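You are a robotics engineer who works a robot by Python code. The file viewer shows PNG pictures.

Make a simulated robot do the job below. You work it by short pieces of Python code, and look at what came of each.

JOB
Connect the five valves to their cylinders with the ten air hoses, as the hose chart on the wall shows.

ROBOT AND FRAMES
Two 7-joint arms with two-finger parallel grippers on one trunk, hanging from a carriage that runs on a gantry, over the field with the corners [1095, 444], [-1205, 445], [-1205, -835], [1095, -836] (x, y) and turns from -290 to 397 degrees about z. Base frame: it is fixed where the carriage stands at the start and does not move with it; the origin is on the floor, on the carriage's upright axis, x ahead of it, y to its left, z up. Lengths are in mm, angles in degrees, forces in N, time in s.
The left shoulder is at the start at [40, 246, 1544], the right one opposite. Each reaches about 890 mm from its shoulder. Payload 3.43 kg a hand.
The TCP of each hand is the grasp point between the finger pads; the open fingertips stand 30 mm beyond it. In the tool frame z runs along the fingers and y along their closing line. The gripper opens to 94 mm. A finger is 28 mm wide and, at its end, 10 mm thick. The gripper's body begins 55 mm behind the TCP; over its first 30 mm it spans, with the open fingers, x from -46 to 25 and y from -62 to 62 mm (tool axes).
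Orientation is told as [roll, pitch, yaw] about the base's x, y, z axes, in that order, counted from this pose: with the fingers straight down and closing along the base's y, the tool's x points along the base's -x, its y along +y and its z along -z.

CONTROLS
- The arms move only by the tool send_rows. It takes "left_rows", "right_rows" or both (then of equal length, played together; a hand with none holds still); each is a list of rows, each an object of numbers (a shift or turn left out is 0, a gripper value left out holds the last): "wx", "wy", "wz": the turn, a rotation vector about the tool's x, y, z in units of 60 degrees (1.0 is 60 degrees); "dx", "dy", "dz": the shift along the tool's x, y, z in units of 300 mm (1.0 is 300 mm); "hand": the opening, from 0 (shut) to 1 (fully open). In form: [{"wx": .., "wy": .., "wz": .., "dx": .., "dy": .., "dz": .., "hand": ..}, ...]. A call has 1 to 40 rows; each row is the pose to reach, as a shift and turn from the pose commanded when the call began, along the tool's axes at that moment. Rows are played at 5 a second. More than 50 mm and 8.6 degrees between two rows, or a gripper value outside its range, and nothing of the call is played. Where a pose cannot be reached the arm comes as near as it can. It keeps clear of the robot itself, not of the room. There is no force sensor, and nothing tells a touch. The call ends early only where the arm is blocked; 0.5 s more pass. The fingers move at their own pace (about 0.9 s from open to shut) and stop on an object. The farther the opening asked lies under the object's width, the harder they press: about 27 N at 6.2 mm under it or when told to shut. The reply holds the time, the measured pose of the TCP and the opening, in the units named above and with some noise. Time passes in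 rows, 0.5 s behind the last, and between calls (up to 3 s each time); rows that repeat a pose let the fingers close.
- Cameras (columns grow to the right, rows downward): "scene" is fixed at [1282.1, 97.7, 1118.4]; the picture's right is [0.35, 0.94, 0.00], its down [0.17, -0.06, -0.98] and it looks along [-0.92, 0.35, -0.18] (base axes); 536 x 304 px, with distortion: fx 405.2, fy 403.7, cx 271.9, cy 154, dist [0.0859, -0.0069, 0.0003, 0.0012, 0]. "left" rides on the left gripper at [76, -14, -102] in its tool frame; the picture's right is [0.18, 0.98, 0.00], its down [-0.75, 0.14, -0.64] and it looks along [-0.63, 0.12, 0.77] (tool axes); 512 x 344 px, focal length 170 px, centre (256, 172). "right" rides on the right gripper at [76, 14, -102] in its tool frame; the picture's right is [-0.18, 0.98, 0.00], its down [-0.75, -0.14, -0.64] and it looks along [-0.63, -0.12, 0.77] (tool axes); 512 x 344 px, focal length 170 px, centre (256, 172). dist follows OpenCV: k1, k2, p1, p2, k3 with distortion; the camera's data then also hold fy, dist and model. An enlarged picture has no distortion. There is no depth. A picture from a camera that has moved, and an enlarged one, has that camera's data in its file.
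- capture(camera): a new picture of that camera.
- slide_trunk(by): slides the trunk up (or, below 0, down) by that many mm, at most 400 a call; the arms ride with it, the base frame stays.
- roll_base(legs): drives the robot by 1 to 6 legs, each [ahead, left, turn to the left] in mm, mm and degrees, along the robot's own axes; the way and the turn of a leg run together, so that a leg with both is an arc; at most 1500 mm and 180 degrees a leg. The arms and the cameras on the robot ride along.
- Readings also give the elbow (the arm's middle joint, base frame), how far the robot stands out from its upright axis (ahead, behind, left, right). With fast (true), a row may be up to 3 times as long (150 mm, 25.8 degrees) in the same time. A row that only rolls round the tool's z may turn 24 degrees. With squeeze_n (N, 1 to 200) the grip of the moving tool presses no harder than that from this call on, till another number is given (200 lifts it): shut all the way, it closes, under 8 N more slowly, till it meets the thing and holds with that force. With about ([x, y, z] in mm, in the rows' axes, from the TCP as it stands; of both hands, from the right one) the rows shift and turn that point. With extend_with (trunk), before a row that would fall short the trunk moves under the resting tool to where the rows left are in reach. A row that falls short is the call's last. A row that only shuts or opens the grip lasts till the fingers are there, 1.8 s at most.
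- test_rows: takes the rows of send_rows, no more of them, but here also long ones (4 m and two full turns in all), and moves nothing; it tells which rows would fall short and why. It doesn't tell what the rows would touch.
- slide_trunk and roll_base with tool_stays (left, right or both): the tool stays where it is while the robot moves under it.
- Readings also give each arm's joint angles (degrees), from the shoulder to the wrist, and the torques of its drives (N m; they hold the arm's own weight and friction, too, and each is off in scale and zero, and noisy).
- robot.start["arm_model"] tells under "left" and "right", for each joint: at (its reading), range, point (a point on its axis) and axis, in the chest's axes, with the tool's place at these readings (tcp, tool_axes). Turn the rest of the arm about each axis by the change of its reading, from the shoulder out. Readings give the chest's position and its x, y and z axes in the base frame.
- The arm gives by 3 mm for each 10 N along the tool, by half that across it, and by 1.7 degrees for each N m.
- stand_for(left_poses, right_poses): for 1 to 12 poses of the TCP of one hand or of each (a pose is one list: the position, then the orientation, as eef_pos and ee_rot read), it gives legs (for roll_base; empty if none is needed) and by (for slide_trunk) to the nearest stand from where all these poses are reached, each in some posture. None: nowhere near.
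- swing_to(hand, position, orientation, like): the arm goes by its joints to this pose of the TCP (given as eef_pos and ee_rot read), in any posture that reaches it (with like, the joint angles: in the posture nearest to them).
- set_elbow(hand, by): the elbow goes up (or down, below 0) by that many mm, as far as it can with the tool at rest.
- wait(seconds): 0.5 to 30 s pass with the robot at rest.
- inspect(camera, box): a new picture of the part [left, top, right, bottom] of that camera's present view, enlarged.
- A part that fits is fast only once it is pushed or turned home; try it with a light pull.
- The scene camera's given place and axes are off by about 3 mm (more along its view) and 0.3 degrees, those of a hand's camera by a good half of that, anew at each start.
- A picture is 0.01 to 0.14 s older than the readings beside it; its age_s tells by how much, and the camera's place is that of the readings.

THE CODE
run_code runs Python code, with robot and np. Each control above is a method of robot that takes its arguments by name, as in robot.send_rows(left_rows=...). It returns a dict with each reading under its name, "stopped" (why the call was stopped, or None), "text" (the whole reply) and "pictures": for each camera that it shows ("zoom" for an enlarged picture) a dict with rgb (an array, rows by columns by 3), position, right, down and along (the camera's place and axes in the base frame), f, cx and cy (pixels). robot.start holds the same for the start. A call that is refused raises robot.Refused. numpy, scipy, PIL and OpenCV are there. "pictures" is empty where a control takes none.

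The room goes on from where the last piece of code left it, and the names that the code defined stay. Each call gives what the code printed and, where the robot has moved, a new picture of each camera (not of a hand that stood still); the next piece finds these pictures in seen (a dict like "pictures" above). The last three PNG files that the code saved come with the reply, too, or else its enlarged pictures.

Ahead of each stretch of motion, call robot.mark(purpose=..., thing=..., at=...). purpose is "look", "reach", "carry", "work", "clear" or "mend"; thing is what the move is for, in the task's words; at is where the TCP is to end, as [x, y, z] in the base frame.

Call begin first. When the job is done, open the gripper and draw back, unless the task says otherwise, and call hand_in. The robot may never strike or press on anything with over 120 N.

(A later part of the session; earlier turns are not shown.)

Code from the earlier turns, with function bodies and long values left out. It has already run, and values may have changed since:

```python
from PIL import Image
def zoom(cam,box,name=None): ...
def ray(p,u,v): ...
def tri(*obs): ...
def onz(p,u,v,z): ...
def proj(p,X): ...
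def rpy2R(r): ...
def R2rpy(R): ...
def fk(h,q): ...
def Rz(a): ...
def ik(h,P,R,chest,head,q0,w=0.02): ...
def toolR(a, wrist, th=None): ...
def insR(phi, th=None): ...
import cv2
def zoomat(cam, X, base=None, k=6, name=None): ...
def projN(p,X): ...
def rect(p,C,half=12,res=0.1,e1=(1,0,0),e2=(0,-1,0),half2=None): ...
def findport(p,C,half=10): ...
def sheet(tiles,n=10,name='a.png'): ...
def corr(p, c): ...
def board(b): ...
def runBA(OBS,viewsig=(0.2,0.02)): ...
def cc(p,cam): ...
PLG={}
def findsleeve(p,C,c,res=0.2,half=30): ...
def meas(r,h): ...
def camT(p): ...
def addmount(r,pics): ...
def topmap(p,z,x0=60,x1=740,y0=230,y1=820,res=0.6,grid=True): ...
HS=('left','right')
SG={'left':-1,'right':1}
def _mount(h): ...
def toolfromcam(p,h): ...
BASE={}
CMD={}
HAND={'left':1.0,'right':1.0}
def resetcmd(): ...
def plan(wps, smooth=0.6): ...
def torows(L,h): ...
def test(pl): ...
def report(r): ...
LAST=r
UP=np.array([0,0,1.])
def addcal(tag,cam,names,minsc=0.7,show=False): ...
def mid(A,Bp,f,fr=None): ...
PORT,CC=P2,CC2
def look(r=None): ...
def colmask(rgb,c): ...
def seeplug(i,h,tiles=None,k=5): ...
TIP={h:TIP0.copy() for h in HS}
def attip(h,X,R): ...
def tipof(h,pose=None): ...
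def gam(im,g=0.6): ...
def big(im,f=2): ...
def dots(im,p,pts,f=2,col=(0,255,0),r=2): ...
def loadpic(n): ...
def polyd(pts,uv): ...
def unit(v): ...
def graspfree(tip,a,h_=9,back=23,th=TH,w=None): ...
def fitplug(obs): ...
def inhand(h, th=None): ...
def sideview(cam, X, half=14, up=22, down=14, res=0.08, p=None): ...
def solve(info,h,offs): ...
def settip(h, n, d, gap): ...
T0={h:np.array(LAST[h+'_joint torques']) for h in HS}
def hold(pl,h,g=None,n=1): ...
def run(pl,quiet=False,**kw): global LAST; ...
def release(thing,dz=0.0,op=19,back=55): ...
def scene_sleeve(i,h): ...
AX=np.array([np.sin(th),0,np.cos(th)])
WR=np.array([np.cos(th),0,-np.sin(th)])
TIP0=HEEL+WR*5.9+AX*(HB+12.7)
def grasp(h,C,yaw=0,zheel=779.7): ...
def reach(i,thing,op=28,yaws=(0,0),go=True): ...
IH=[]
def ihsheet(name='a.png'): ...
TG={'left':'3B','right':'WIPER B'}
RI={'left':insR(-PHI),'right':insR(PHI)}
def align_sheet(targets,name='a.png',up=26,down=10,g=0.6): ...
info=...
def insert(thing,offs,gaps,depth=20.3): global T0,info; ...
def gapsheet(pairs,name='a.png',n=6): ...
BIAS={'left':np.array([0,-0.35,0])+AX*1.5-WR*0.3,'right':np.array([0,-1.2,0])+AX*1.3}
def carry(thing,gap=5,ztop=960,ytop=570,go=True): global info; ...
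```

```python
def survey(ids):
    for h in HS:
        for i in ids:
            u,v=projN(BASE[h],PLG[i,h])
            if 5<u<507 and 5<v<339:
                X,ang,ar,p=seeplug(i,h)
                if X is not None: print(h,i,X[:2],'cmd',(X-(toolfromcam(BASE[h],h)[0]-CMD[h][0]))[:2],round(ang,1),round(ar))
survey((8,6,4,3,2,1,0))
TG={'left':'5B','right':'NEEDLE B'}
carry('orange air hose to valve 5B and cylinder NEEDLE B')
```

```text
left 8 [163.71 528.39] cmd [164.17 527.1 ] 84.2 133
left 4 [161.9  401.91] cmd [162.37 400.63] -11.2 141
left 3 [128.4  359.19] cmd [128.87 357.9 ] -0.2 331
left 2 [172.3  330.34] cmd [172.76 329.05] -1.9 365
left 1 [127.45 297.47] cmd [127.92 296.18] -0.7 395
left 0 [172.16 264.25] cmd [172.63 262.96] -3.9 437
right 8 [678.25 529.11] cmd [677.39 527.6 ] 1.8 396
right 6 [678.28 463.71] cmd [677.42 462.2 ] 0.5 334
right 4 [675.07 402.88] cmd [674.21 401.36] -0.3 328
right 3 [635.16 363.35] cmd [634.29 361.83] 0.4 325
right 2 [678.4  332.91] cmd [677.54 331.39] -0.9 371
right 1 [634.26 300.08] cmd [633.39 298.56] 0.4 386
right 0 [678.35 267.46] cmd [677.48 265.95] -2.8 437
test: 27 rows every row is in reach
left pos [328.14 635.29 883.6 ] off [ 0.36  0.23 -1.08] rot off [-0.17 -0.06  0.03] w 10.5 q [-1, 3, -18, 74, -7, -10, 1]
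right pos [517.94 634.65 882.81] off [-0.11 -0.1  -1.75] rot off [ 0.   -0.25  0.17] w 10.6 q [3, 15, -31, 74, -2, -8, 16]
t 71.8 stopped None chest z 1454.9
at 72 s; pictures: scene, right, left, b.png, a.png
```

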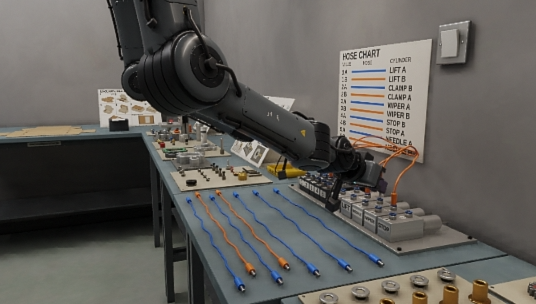

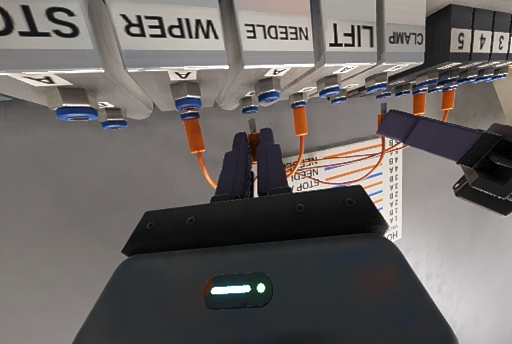

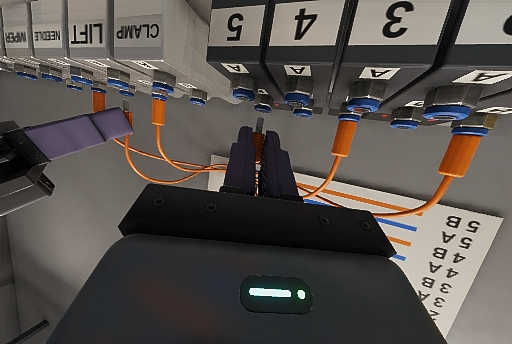

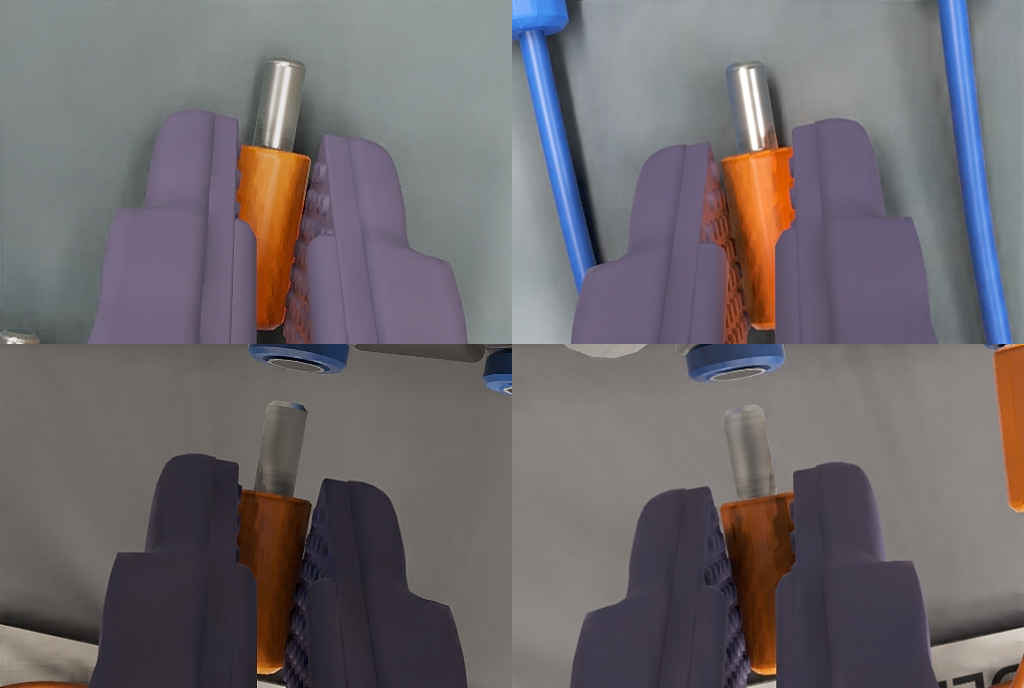

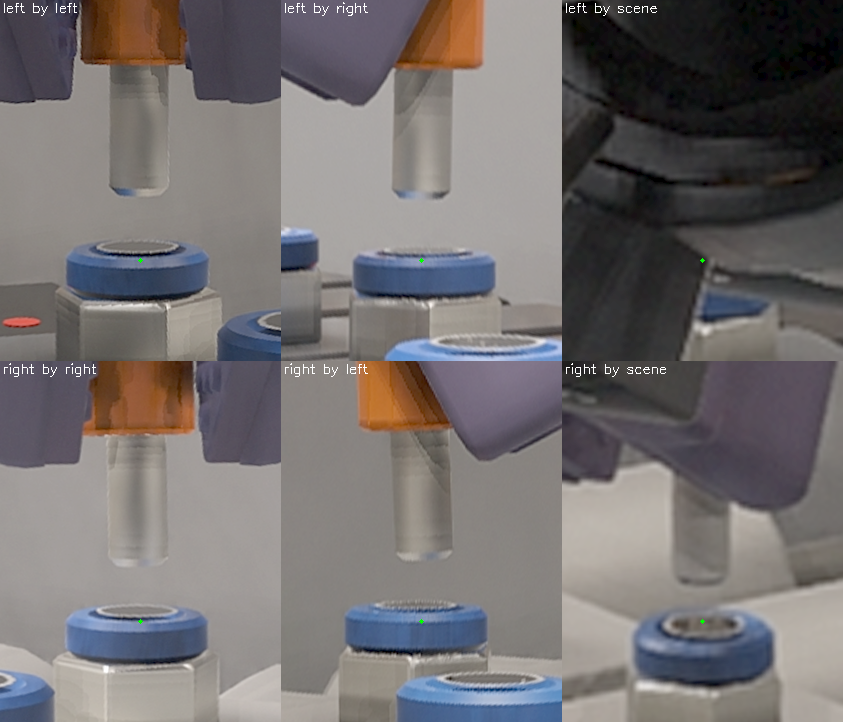

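```python
insert('push the orange hose ends into valve 5B and NEEDLE B',{'left':{'left':0.15,'right':-0.3},'right':{'right':0.1,'left':0.8,'scene':-0.2}},{'left':5.2,'right':4.7})
```

```text
left offset [ 0.03 -0.38] res [0. 0.]
left TIP-TIP0 [ 1.16 -0.53  0.58] a 1.3000000000000376 w 0.031060136630265703
right offset [ 0.41 -0.64] res [ 0.07 -0.04 -0.07]
right TIP-TIP0 [ 1.76 -1.3   0.09] a 1.5999999999997465 w 0.7499117729645024
left pos [327.56 635.59 865.21] off [-0.2   0.15  6.02] rot off [ 0.56 -0.47 -0.08] w 10.5 q [1, 3, -18, 68, -7, -5, 0]
right pos [518.14 634.68 865.27] off [ 0.51 -0.7   5.7 ] rot off [0.88 0.25 0.22] w 10.6 q [5, 14, -31, 69, -2, -3, 15]
t 73.9 stopped None chest z 1454.0
left dtorque [-2.44  1.49  0.15 -6.24  0.33 -2.2  -0.02]
right dtorque [-5.29  0.61 -1.64 -7.19 -0.74 -2.35 -0.02]
at 74 s; pictures: scene, right, left, a.png
```

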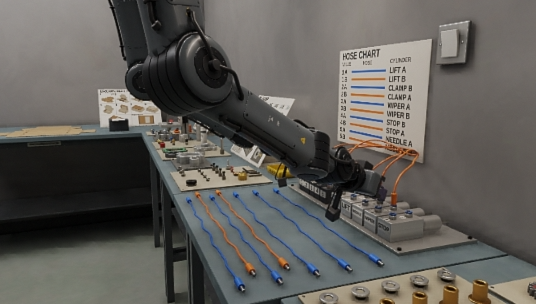

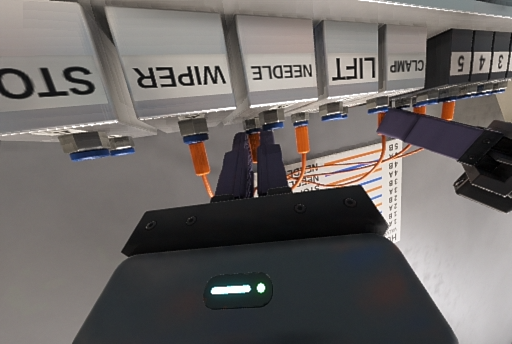

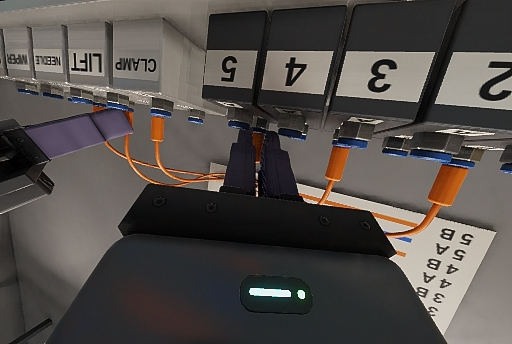

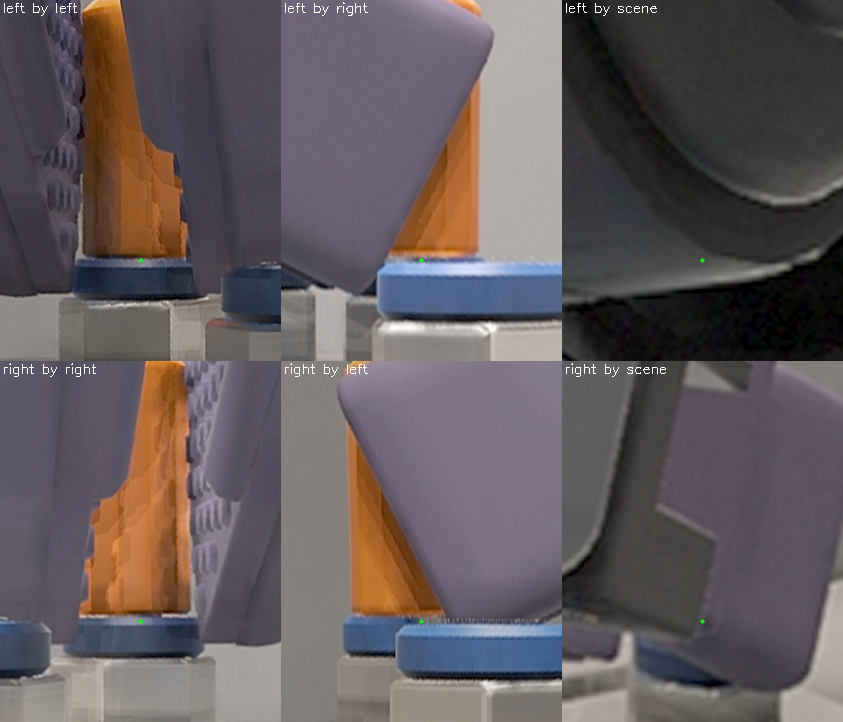

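```python
release('orange air hose on 5B and NEEDLE B',dz=6.5)
gapsheet([('1B','left'),('3B','left'),('5B','left'),('LIFT B','left'),('LIFT B','right'),('NEEDLE B','right'),('WIPER B','right'),('1B','right')],n=4)
```

```text
left pos [306.09 592.27 891.31] off [-1.15  0.84 -0.2 ] rot off [-0.1  -0.13 -0.06] w 18.5 q [-8, 7, -17, 83, -8, -11, 2]
right pos [539.49 590.48 890.52] off [ 1.33 -0.9  -1.36] rot off [ 0.07 -0.22  0.22] w 18.8 q [-4, 20, -29, 84, -2, -8, 16]
t 76.1 stopped None chest z 1453.6
at 76 s; pictures: scene, right, left, a.png
```

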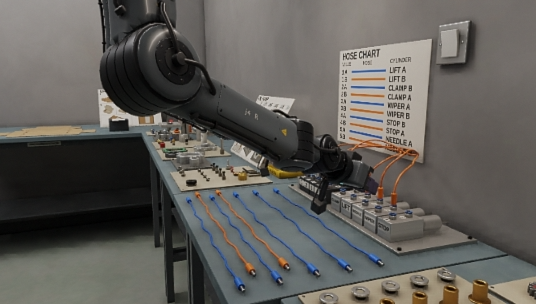

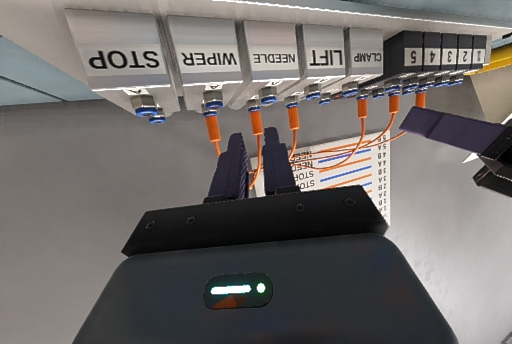

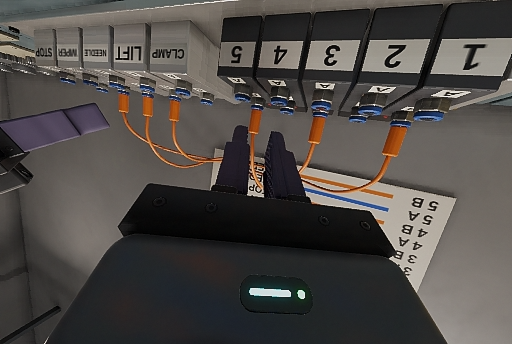

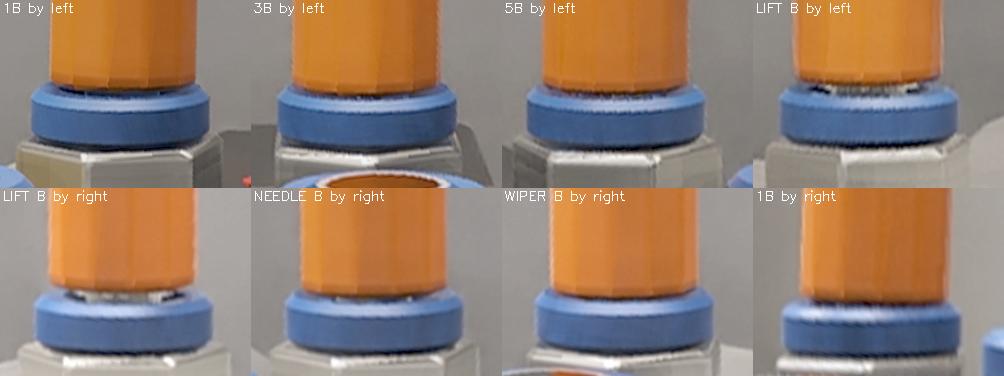

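```python
R=RI['right'];P=attip('right',PORT['LIFT B']-UP*10.5,R)[0]
robot.mark(purpose='mend',thing='press the orange hose end fully into LIFT B',at=[float(x) for x in P])
pl=plan([{'right':(P-R[:,2]*35,R,21),'v':120},{'right':(P,R,21),'v':70}],smooth=0.4);hold(pl,None,0)
run(pl,quiet=True);print(LAST['right_width']);T1=np.array(LAST['right_joint torques'])
if LAST['right_width']>9:
    run(plan([{'right':(P-UP*9,R,None),'v':22}],smooth=0.2));print(np.array(LAST['right_joint torques'])-T1)
    gapsheet([('LIFT B','left'),('LIFT B','right')],'b.png',n=2)
    robot.mark(purpose='clear',thing='orange air hose on LIFT B',at=[float(x) for x in P-R[:,2]*55])
    p1=[(P-UP*2,R,0.),(P-UP*2,R,19/94)];sv=CMD['right'];CMD['right']=(P-UP*2,R);HAND['right']=19/94
    p2=plan([{'right':(P-UP*2-R[:,2]*55,R,19),'v':110}],smooth=0.4);CMD['right']=sv;HAND['right']=0.
    run({'right':p1+p2['right']})
    gapsheet([('LIFT B','left'),('LIFT B','right'),('NEEDLE B','right'),('WIPER B','right')],n=4)
```

```text
10.7
left pos [307.25 592.5  891.02] off [ 0.01  1.07 -0.49] rot off [-0.04 -0.27 -0.19] w 18.5 q [-8, 6, -17, 83, -8, -10, 2]
right pos [468.06 634.81 867.62] off [ 0.43 -0.54  7.25] rot off [0.69 0.61 0.34] w 10.7 q [6, 9, -34, 67, 2, -5, 13]
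t 79.2 stopped None chest z 1454.2
[-4.06  1.17 -0.74 -7.29 -0.44 -2.49 -0.02]
left pos [306.81 592.39 890.86] off [-0.43  0.96 -0.65] rot off [-0.03 -0.23 -0.14] w 18.5 q [-8, 6, -17, 83, -8, -11, 2]
right pos [487.46 591.62 892.28] off [-0.7   0.27 -0.91] rot off [ 0.01 -0.16 -0.18] w 18.3 q [-3, 15, -33, 82, 3, -11, 13]
t 81.5 stopped None chest z 1453.9
at 81 s; pictures: scene, right, b.png, a.png
```

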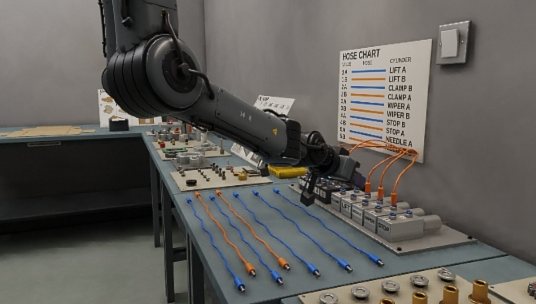

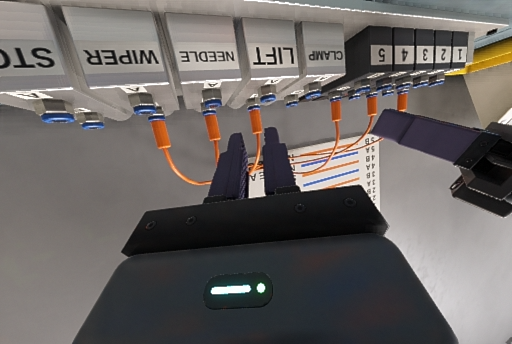

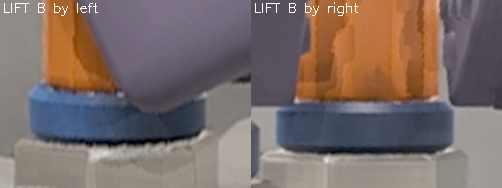

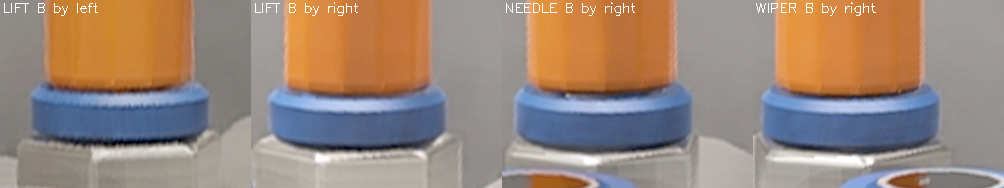

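```python
PLG[3,'left']=np.array([128.7,358.9,786]);PLG[3,'right']=np.array([633.8,362.5,786])
for h in HS: print(scene_sleeve(3,h))
reach(3,'orange air hose for valve 2B');ihsheet();survey((4,2,1,0))
```

```text
(array([131.87, 358.83, 786.  ]), 696.96)
(array([632.67, 361.78, 786.  ]), 460.40000000000003)
test: 21 rows every row is in reach
left pos [140.35 359.44 814.29] off [0.63 0.54 1.53] rot off [ 0.04  0.22 -0.1 ] w 10.9 q [-2, 31, -46, 91, -36, -88, -7]
right pos [623.19 364.18 812.42] off [ 0.41  1.68 -0.35] rot off [ 0.03 -0.12  0.27] w 10.5 q [3, 25, -48, 86, -49, -91, 5]
t 86.5 stopped None chest z 1452.8
left 2 [166.81 329.13] cmd [166.48 328.29] -13.0 154
left 1 [127.84 296.79] cmd [127.51 295.95] -0.2 327
left 0 [171.79 263.19] cmd [171.46 262.35] -7.9 321
right 4 [674.16 400.69] cmd [673.64 399.15] 0.5 332
right 2 [677.57 331.21] cmd [677.06 329.68] 0.2 320
right 1 [633.64 298.53] cmd [633.13 297.  ] 0.3 319
right 0 [677.64 266.21] cmd [677.13 264.68] -0.7 365
at 87 s; pictures: scene, right, left, a.png
```

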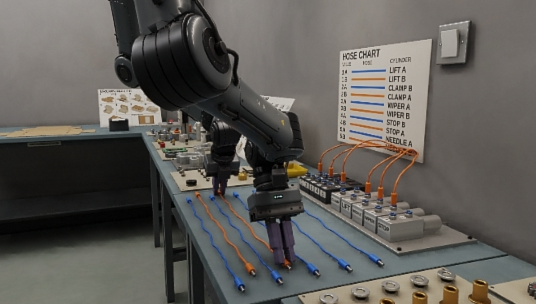

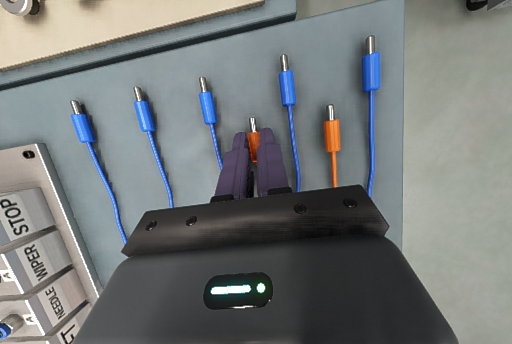

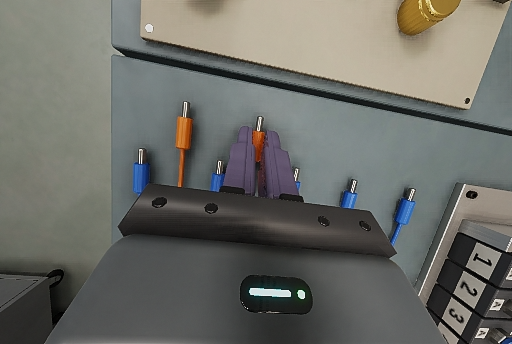

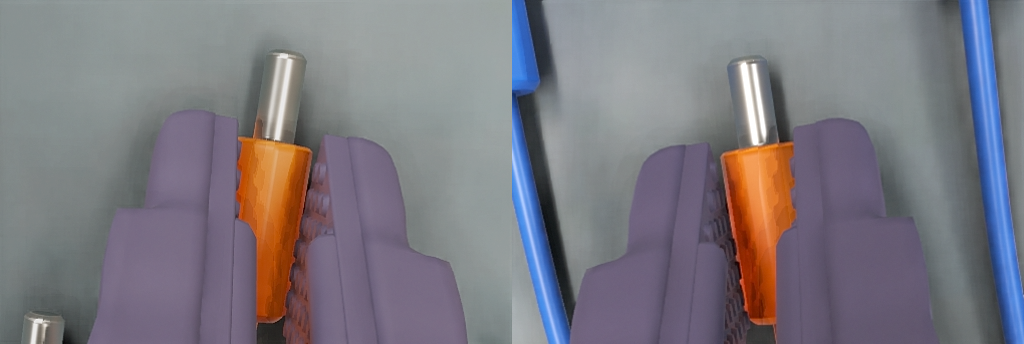

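```python
TG={'left':'2B','right':'CLAMP A'}
carry('orange air hose to valve 2B and cylinder CLAMP A',gap=6,ytop=545)
```

```text
test: 28 rows every row is in reach
left pos [225.28 635.52 885.44] off [-0.49  0.52 -0.25] rot off [-0.08 -0.14 -0.02] w 10.9 q [-3, 8, -5, 75, -21, -8, 1]
right pos [418.49 594.99 883.71] off [ 0.42  0.28 -1.86] rot off [-0.12  0.04  0.11] w 10.5 q [8, 14, -53, 75, 17, -13, 23]
t 92.3 stopped None chest z 1452.5
at 92 s; pictures: scene, right, left, b.png, a.png
```

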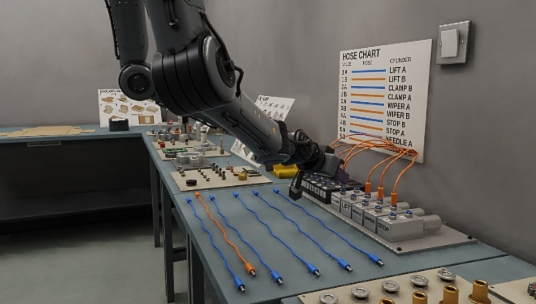

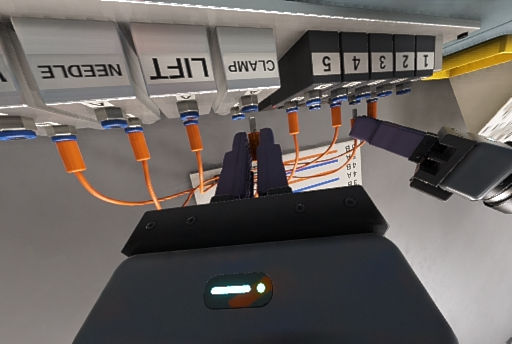

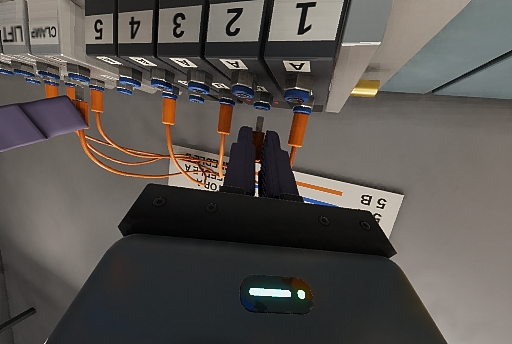

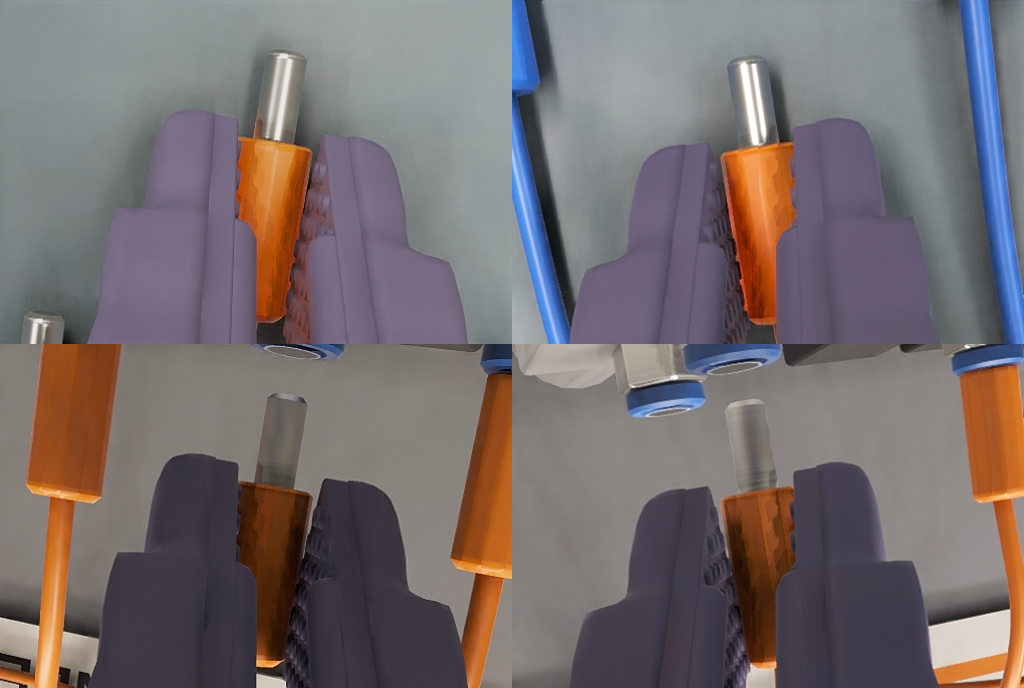

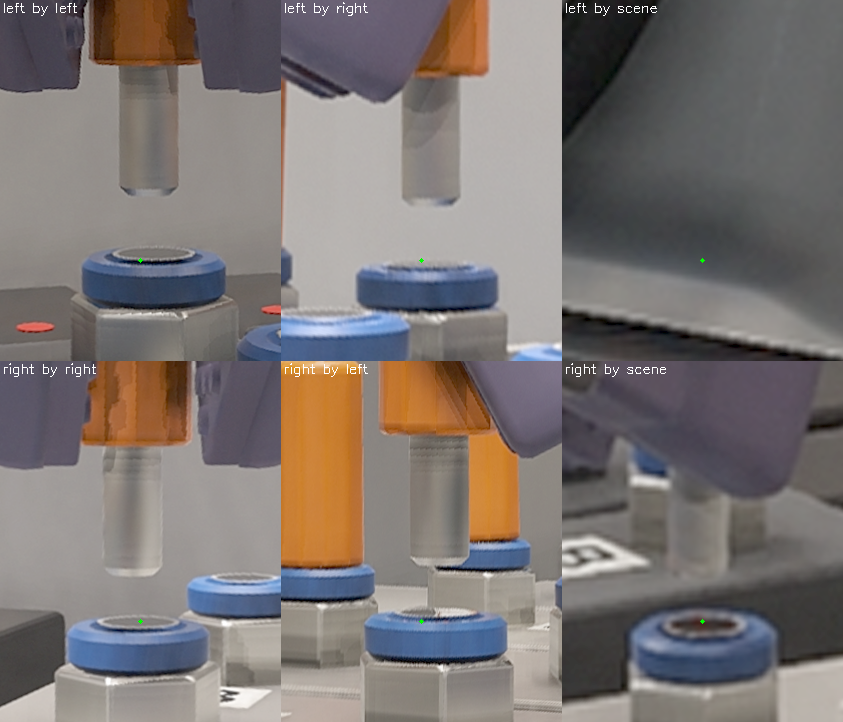

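```python
insert('push the orange hose ends into valve 2B and CLAMP A',{'left':{'left':-0.55,'right':0.35},'right':{'right':-0.5,'left':0.35,'scene':-0.5}},{'left':6.0,'right':4.85})
```

```text
left offset [-0.33  0.73] res [-0.  0.]
left TIP-TIP0 [0.94 0.26 1.43] a 1.4999999999999674 w -0.8253461840358173
right offset [-0.3  -0.48] res [ 0.06 -0.04 -0.07]
right TIP-TIP0 [ 2.31 -0.72  0.88] a 2.450000000000111 w 0.31088128508347296
left pos [225.23 635.02 865.52] off [-0.87  0.76  6.13] rot off [ 0.94 -0.56 -0.15] w 10.9 q [-1, 8, -5, 70, -20, -4, 0]
right pos [418.2  594.52 865.5 ] off [-0.17 -0.67  5.08] rot off [0.65 0.44 0.03] w 10.5 q [8, 12, -54, 70, 17, -9, 23]
t 94.5 stopped None chest z 1453.5
left dtorque [-4.99  1.26 -0.73 -7.81  0.72 -2.93 -0.08]
right dtorque [-3.87  1.3  -1.24 -7.07 -1.35 -2.25  0.03]
at 95 s; pictures: scene, right, left, a.png
```

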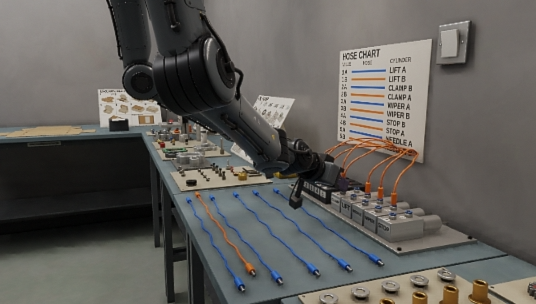

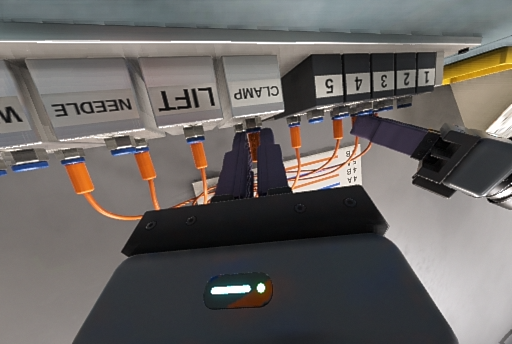

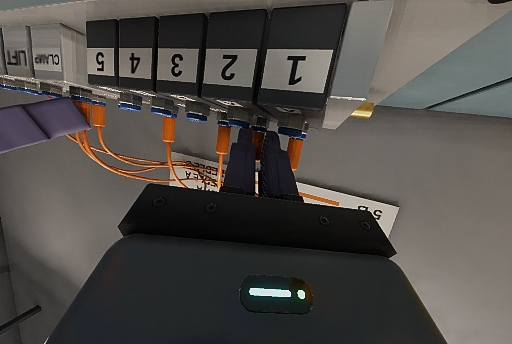

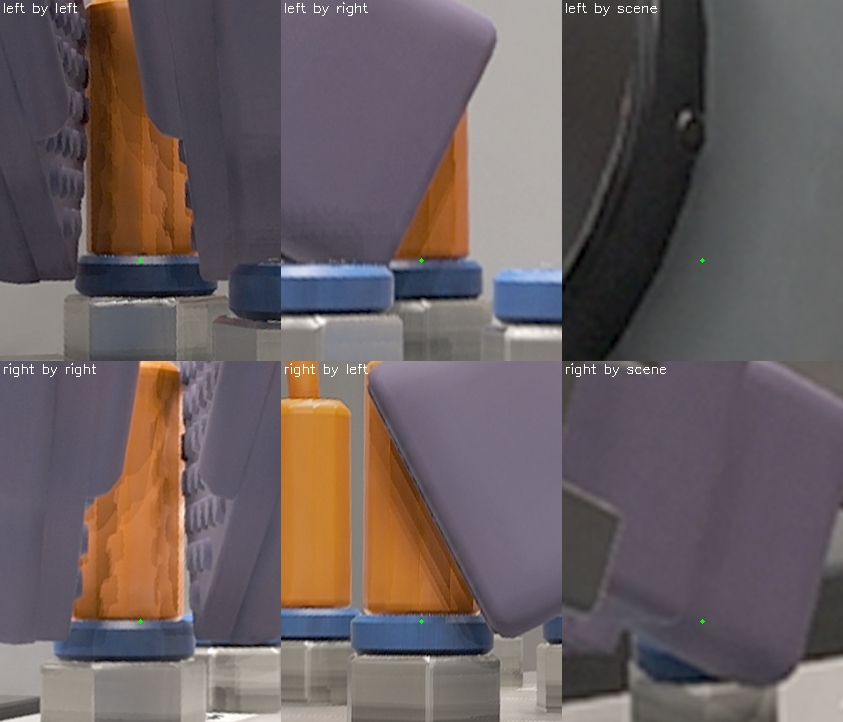

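```python
release('orange air hose on 2B and CLAMP A',dz=6.5,op=18)
gapsheet([('1B','left'),('2B','left'),('3B','left'),('CLAMP A','left'),('CLAMP A','right'),('LIFT B','right')],'b.png',n=3)
PLG[1,'left']=np.array([127.7,296.6,786]);PLG[1,'right']=np.array([632.9,298.0,786])
for h in HS: print(scene_sleeve(1,h))
reach(1,'orange air hose for valve 4B');ihsheet();survey((4,2,0))
```

```text
left pos [205.64 590.7  891.44] off [ 0.06  0.45 -0.27] rot off [-0.21 -0.16 -0.15] w 17.6 q [-11, 11, -3, 84, -22, -8, 3]
right pos [438.77 551.74 891.86] off [-0.12  0.57 -0.88] rot off [-0.12  0.03 -0.03] w 17.6 q [2, 20, -55, 84, 20, -15, 22]
t 96.9 stopped None chest z 1452.8
(array([131.26, 297.35, 786.  ]), 665.0400000000001)
(array([631.53, 298.15, 786.  ]), 433.32)
test: 21 rows every row is in reach
left pos [138.91 297.56 814.26] off [0.19 0.96 1.5 ] rot off [ 0.03  0.2  -0.04] w 10.7 q [-6, 37, -53, 98, -28, -88, -5]
right pos [623.   299.43 812.95] off [1.13 1.43 0.19] rot off [-0.09 -0.32  0.23] w 10.8 q [-2, 28, -52, 92, -51, -92, 13]
t 101.7 stopped None chest z 1453.3
left 4 [165.08 402.54] cmd [164.63 401.52] 1.6 271
left 0 [166.77 265.14] cmd [166.32 264.12] -8.4 166
right 4 [675.8  401.51] cmd [674.06 399.19] 1.8 395
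right 2 [679.21 331.75] cmd [677.47 329.43] 0.7 332
right 0 [679.36 266.42] cmd [677.62 264.11] 0.1 327
at 102 s; pictures: scene, right, left, b.png, a.png
```

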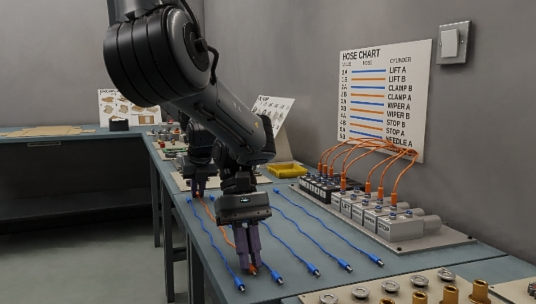

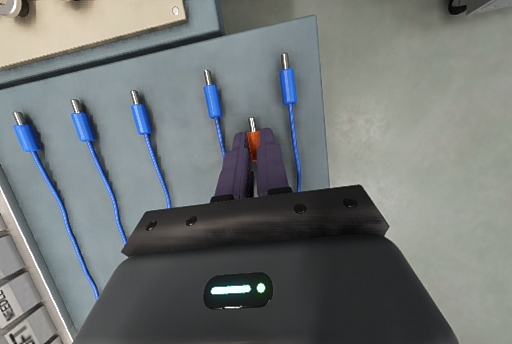

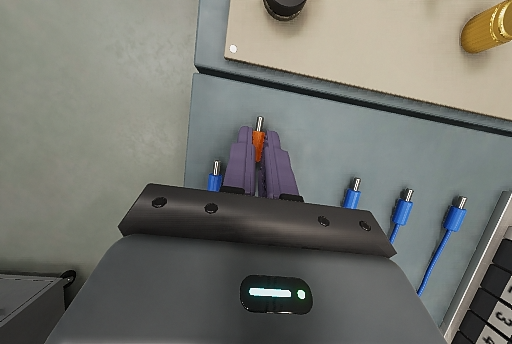

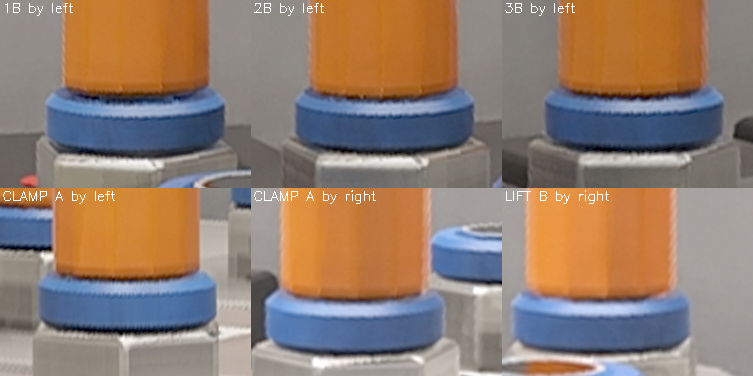

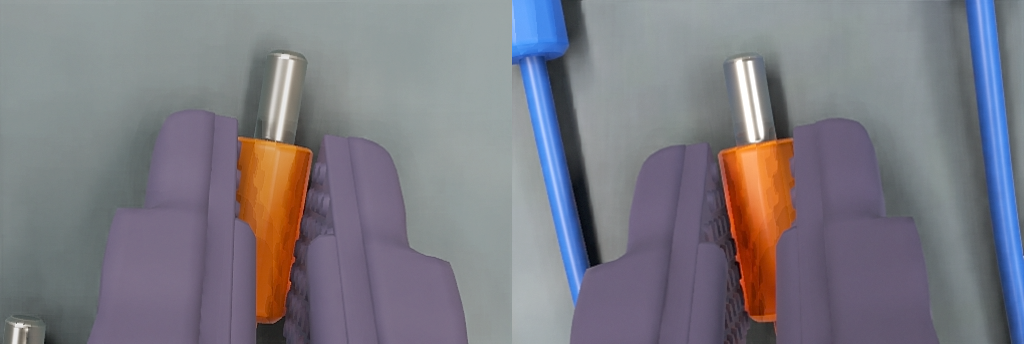

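```python
TG={'left':'4B','right':'STOP A'}
carry('orange air hose to valve 4B and cylinder STOP A',gap=6,ytop=540)
```

```text
test: 28 rows every row is in reach
left pos [293.54 634.84 884.7 ] off [-0.24 -0.2  -0.99] rot off [ 0.09  0.05 -0.13] w 10.7 q [0, 11, -23, 75, -6, -8, 9]
right pos [619.09 594.56 884.  ] off [ 1.02 -0.27 -1.56] rot off [-0.04 -0.12 -0.06] w 10.8 q [-1, 32, -35, 82, 0, -2, 29]
t 107.7 stopped None chest z 1453.3
at 108 s; pictures: scene, right, left, b.png, a.png
```

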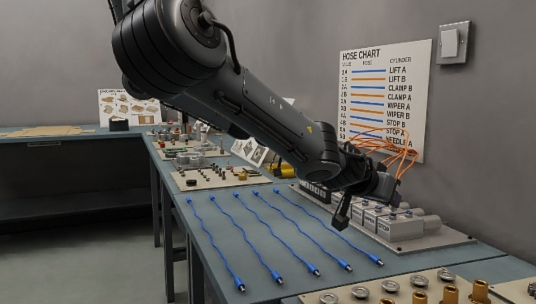

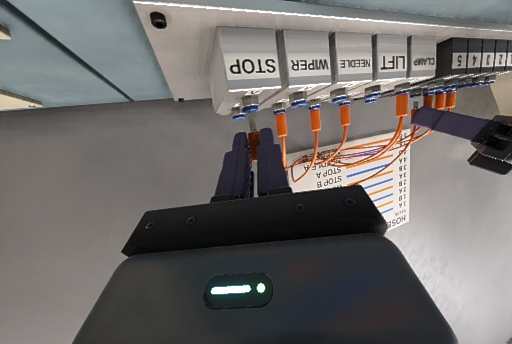

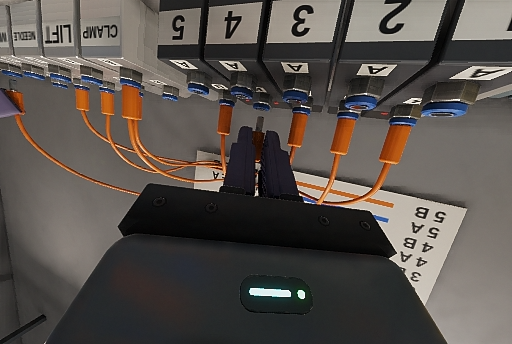

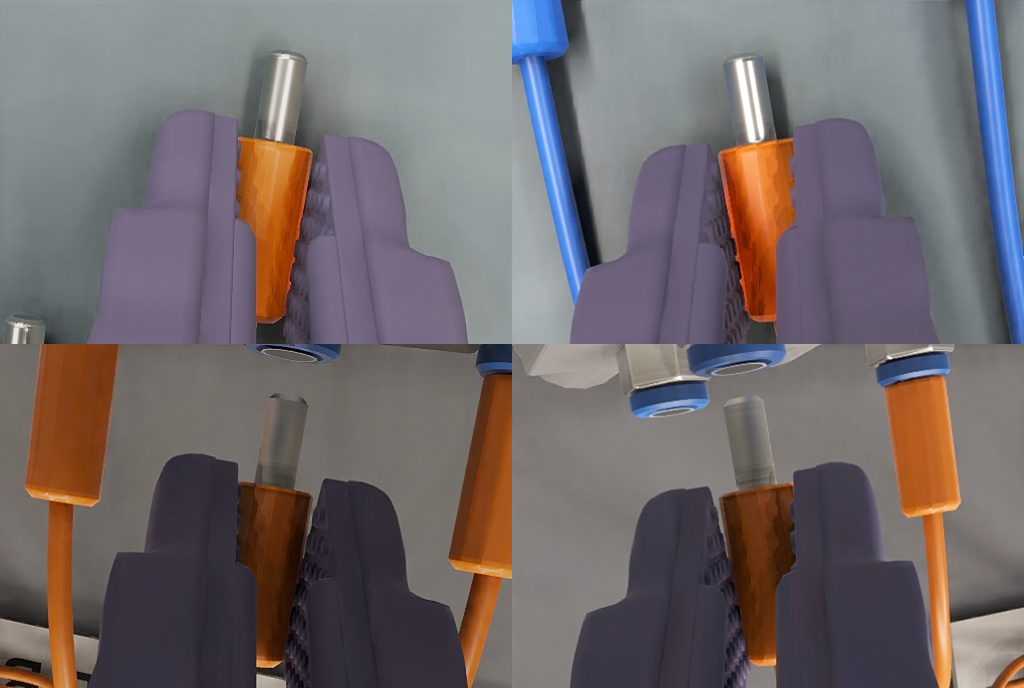

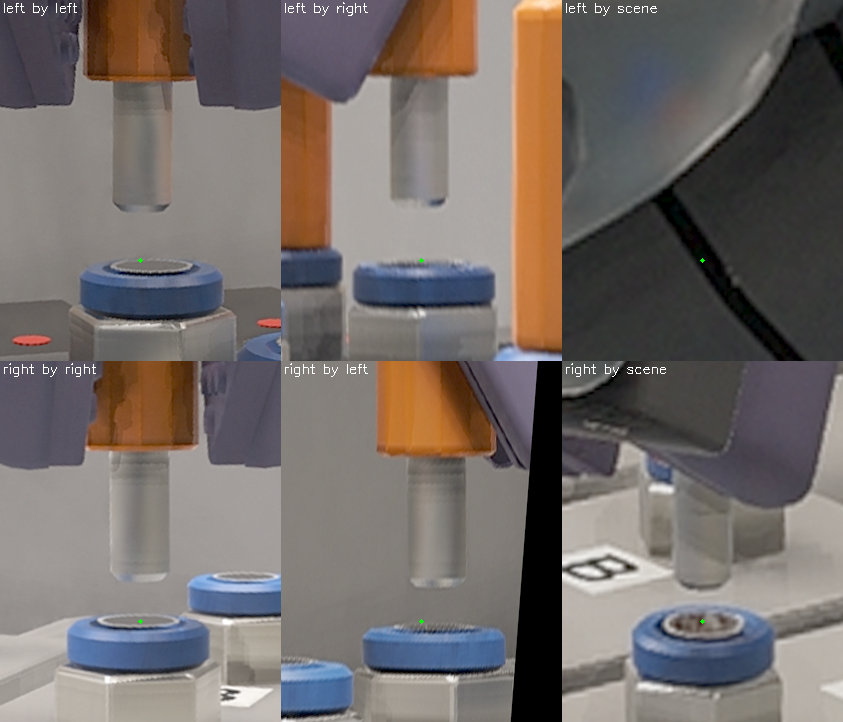

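```python
insert('push the orange hose ends into valve 4B and STOP A',{'left':{'left':-0.95,'right':-0.5},'right':{'right':0.1,'left':0.3,'scene':0.0}},{'left':5.6,'right':4.2})
```

```text
left offset [-1.02 -0.03] res [0. 0.]
left TIP-TIP0 [1.75 0.56 0.75] a 1.8999999999999422 w 0.1562221979243968
right offset [ 0.22 -0.22] res [ 0.03 -0.02 -0.04]
right TIP-TIP0 [ 2.88 -1.31  1.19] a 3.1000000000000867 w 0.2962676966815114
left pos [294.01 634.69 865.27] off [-0.79 -0.38  5.48] rot off [ 1.03 -0.41 -0.08] w 10.7 q [2, 10, -23, 70, -6, -4, 8]
right pos [617.77 596.31 865.67] off [-0.08  1.25  4.6 ] rot off [0.98 0.44 0.03] w 10.4 q [0, 30, -36, 76, 1, 2, 27]
t 110.1 stopped None chest z 1453.4
left dtorque [-3.61  0.55 -1.33 -6.99 -0.38 -2.47 -0.04]
right dtorque [-3.71 -0.04 -2.44 -5.42 -1.14 -2.09  0.01]
at 111 s; pictures: scene, right, left, a.png
```

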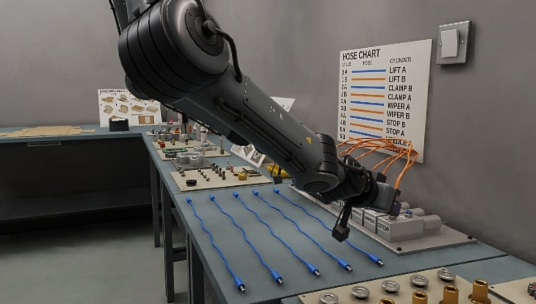

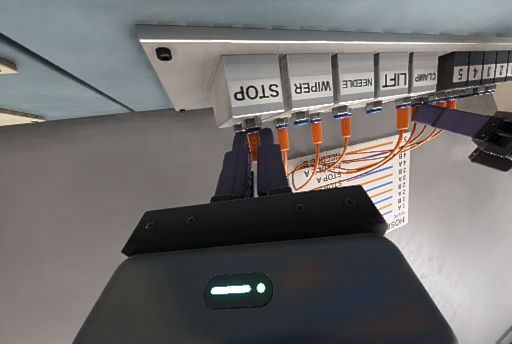

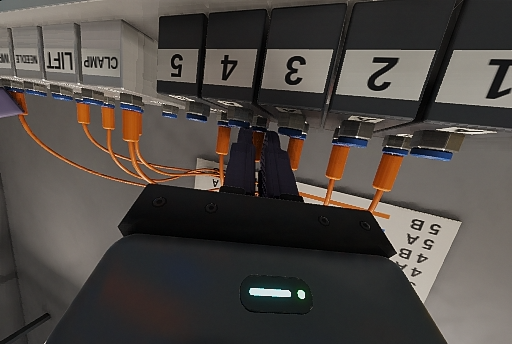

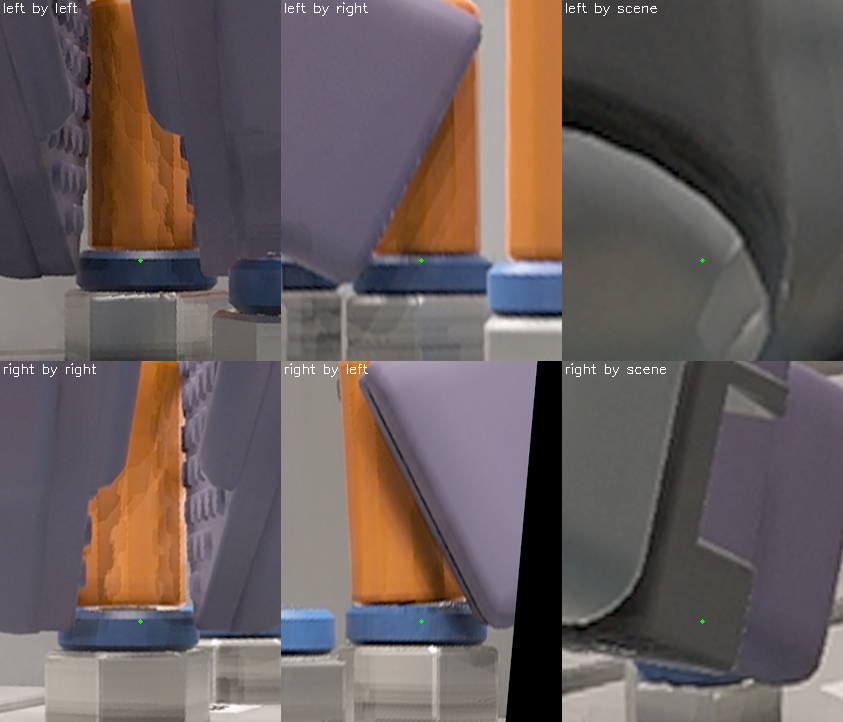

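```python
release('orange air hose on 4B and STOP A',dz=6.3,op=18)
gapsheet([('3B','left'),('4B','left'),('5B','left'),('STOP A','right'),('STOP A','scene'),('WIPER B','right')],'b.png',n=3)
Image.fromarray(big(zoom('scene',[300,125,450,225])['rgb'])).save('a.png')
Image.fromarray(big(gam(zoom('left',[60,60,300,220])['rgb'],0.7))[::-1,::-1]).save('c.png')
```

```text
left pos [273.78 590.84 890.52] off [-0.5  -0.22 -1.39] rot off [ 0.09  0.06 -0.01] w 17.6 q [-8, 14, -22, 84, -6, -9, 10]
right pos [638.46 551.42 892.24] off [ 0.09  0.38 -0.95] rot off [ 0.02 -0.03 -0.04] w 18.4 q [-8, 37, -33, 89, 2, -2, 29]
t 112.9 stopped None chest z 1453.1
at 113 s; pictures: scene, right, left, b.png, a.png, c.png
```

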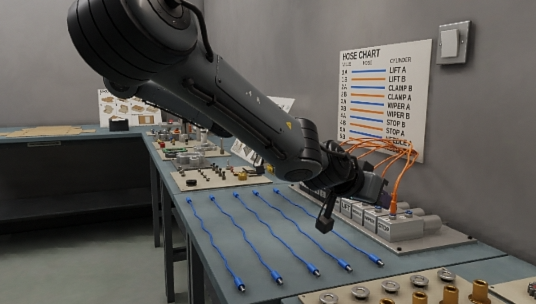

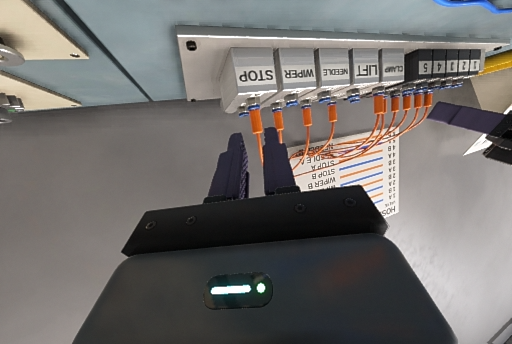

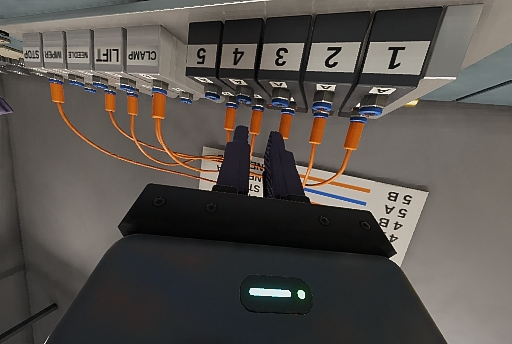

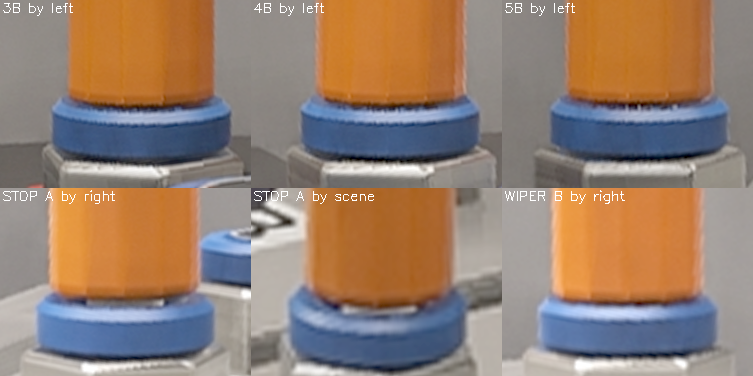

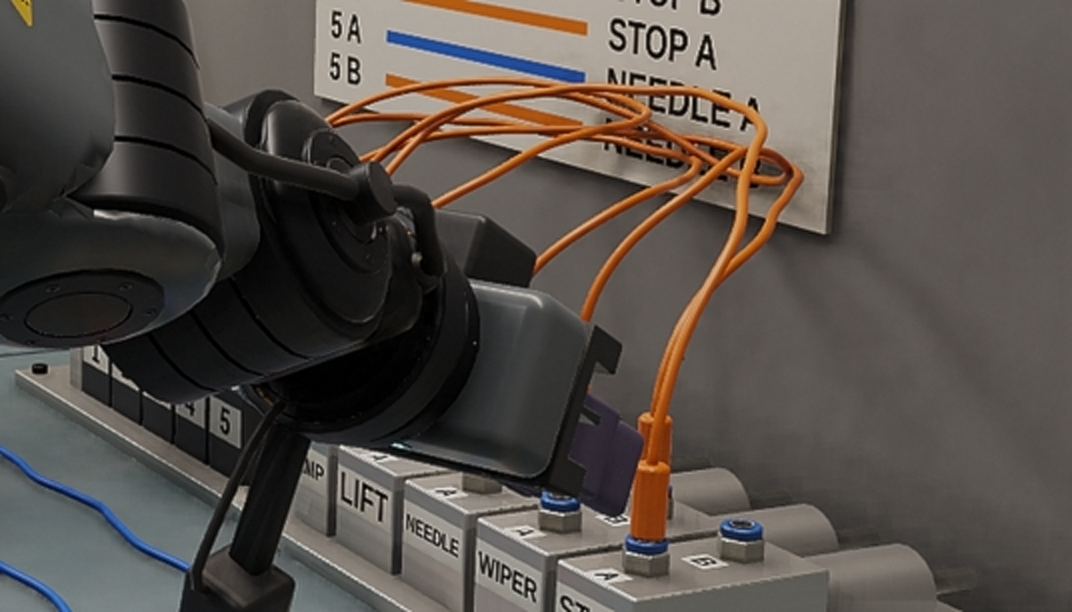

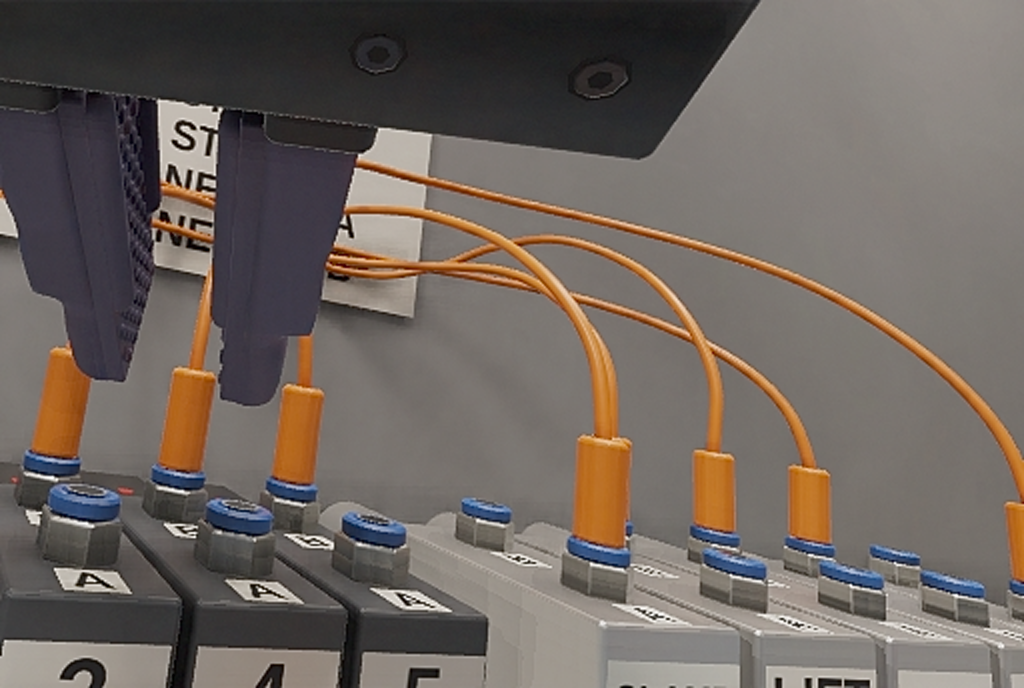

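```python
for i,l,r_ in [(8,(171.5,527.8),(677.5,528.6)),(6,(171.4,461.9),(677.5,463.1)),(4,(168.9,401.7),(674.2,401.3)),(2,(172.0,329.9),(677.3,330.8)),(0,(172.3,263.2),(677.3,265.0))]:
    PLG[i,'left']=np.array([*l,786.]);PLG[i,'right']=np.array([*r_,786.])
    print(i,[scene_sleeve(i,h) for h in HS])
BIAS={'left':np.array([0,0.1,0])+AX*1.7-WR*0.1,'right':np.array([0,-1.1,0])+AX*2.4+WR*0.3}
reach(8,'blue air hose for valve 2A');ihsheet();survey((6,4,2))
Image.fromarray(big(zoom('scene',[295,125,445,225])['rgb'])).save('b.png')
```

```text
8 [(array([173.15, 528.08, 786.  ]), 720.8400000000001), (array([676.57, 528.55, 786.  ]), 585.0)]
6 [(array([173.69, 462.07, 786.  ]), 680.2400000000001), (array([675.95, 462.7 , 786.  ]), 513.7200000000001)]
4 [(array([171.  , 401.45, 786.  ]), 662.8400000000001), (array([672.58, 401.33, 786.  ]), 462.20000000000005)]
2 [(array([174.43, 330.37, 786.  ]), 608.48), (array([675.24, 331.11, 786.  ]), 417.24000000000007)]
0 [(array([174.8 , 264.55, 786.  ]), 599.48), (array([673.49, 265.25, 786.  ]), 344.68000000000006)]
test: 21 rows every row is in reach
left pos [183.21 528.99 813.49] off [0.69 1.19 0.73] rot off [-0.12  0.05 -0.15] w 10.5 q [24, 15, -48, 58, -48, -81, -4]
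right pos [666.14 530.78 813.49] off [-0.34  2.18  0.73] rot off [-0.03 -0.14  0.14] w 10.4 q [33, 19, -62, 54, -62, -68, 13]
t 117.8 stopped None chest z 1453.1
left 6 [171.95 463.49] cmd [171.13 461.59] -0.2 327
left 4 [168.54 402.53] cmd [167.72 400.62] -0.6 387
right 6 [677.24 464.29] cmd [677.77 461.28] 0.2 324
right 4 [674.11 403.  ] cmd [674.64 399.99] 1.3 384
at 118 s; pictures: scene, right, left, a.png, b.png
```

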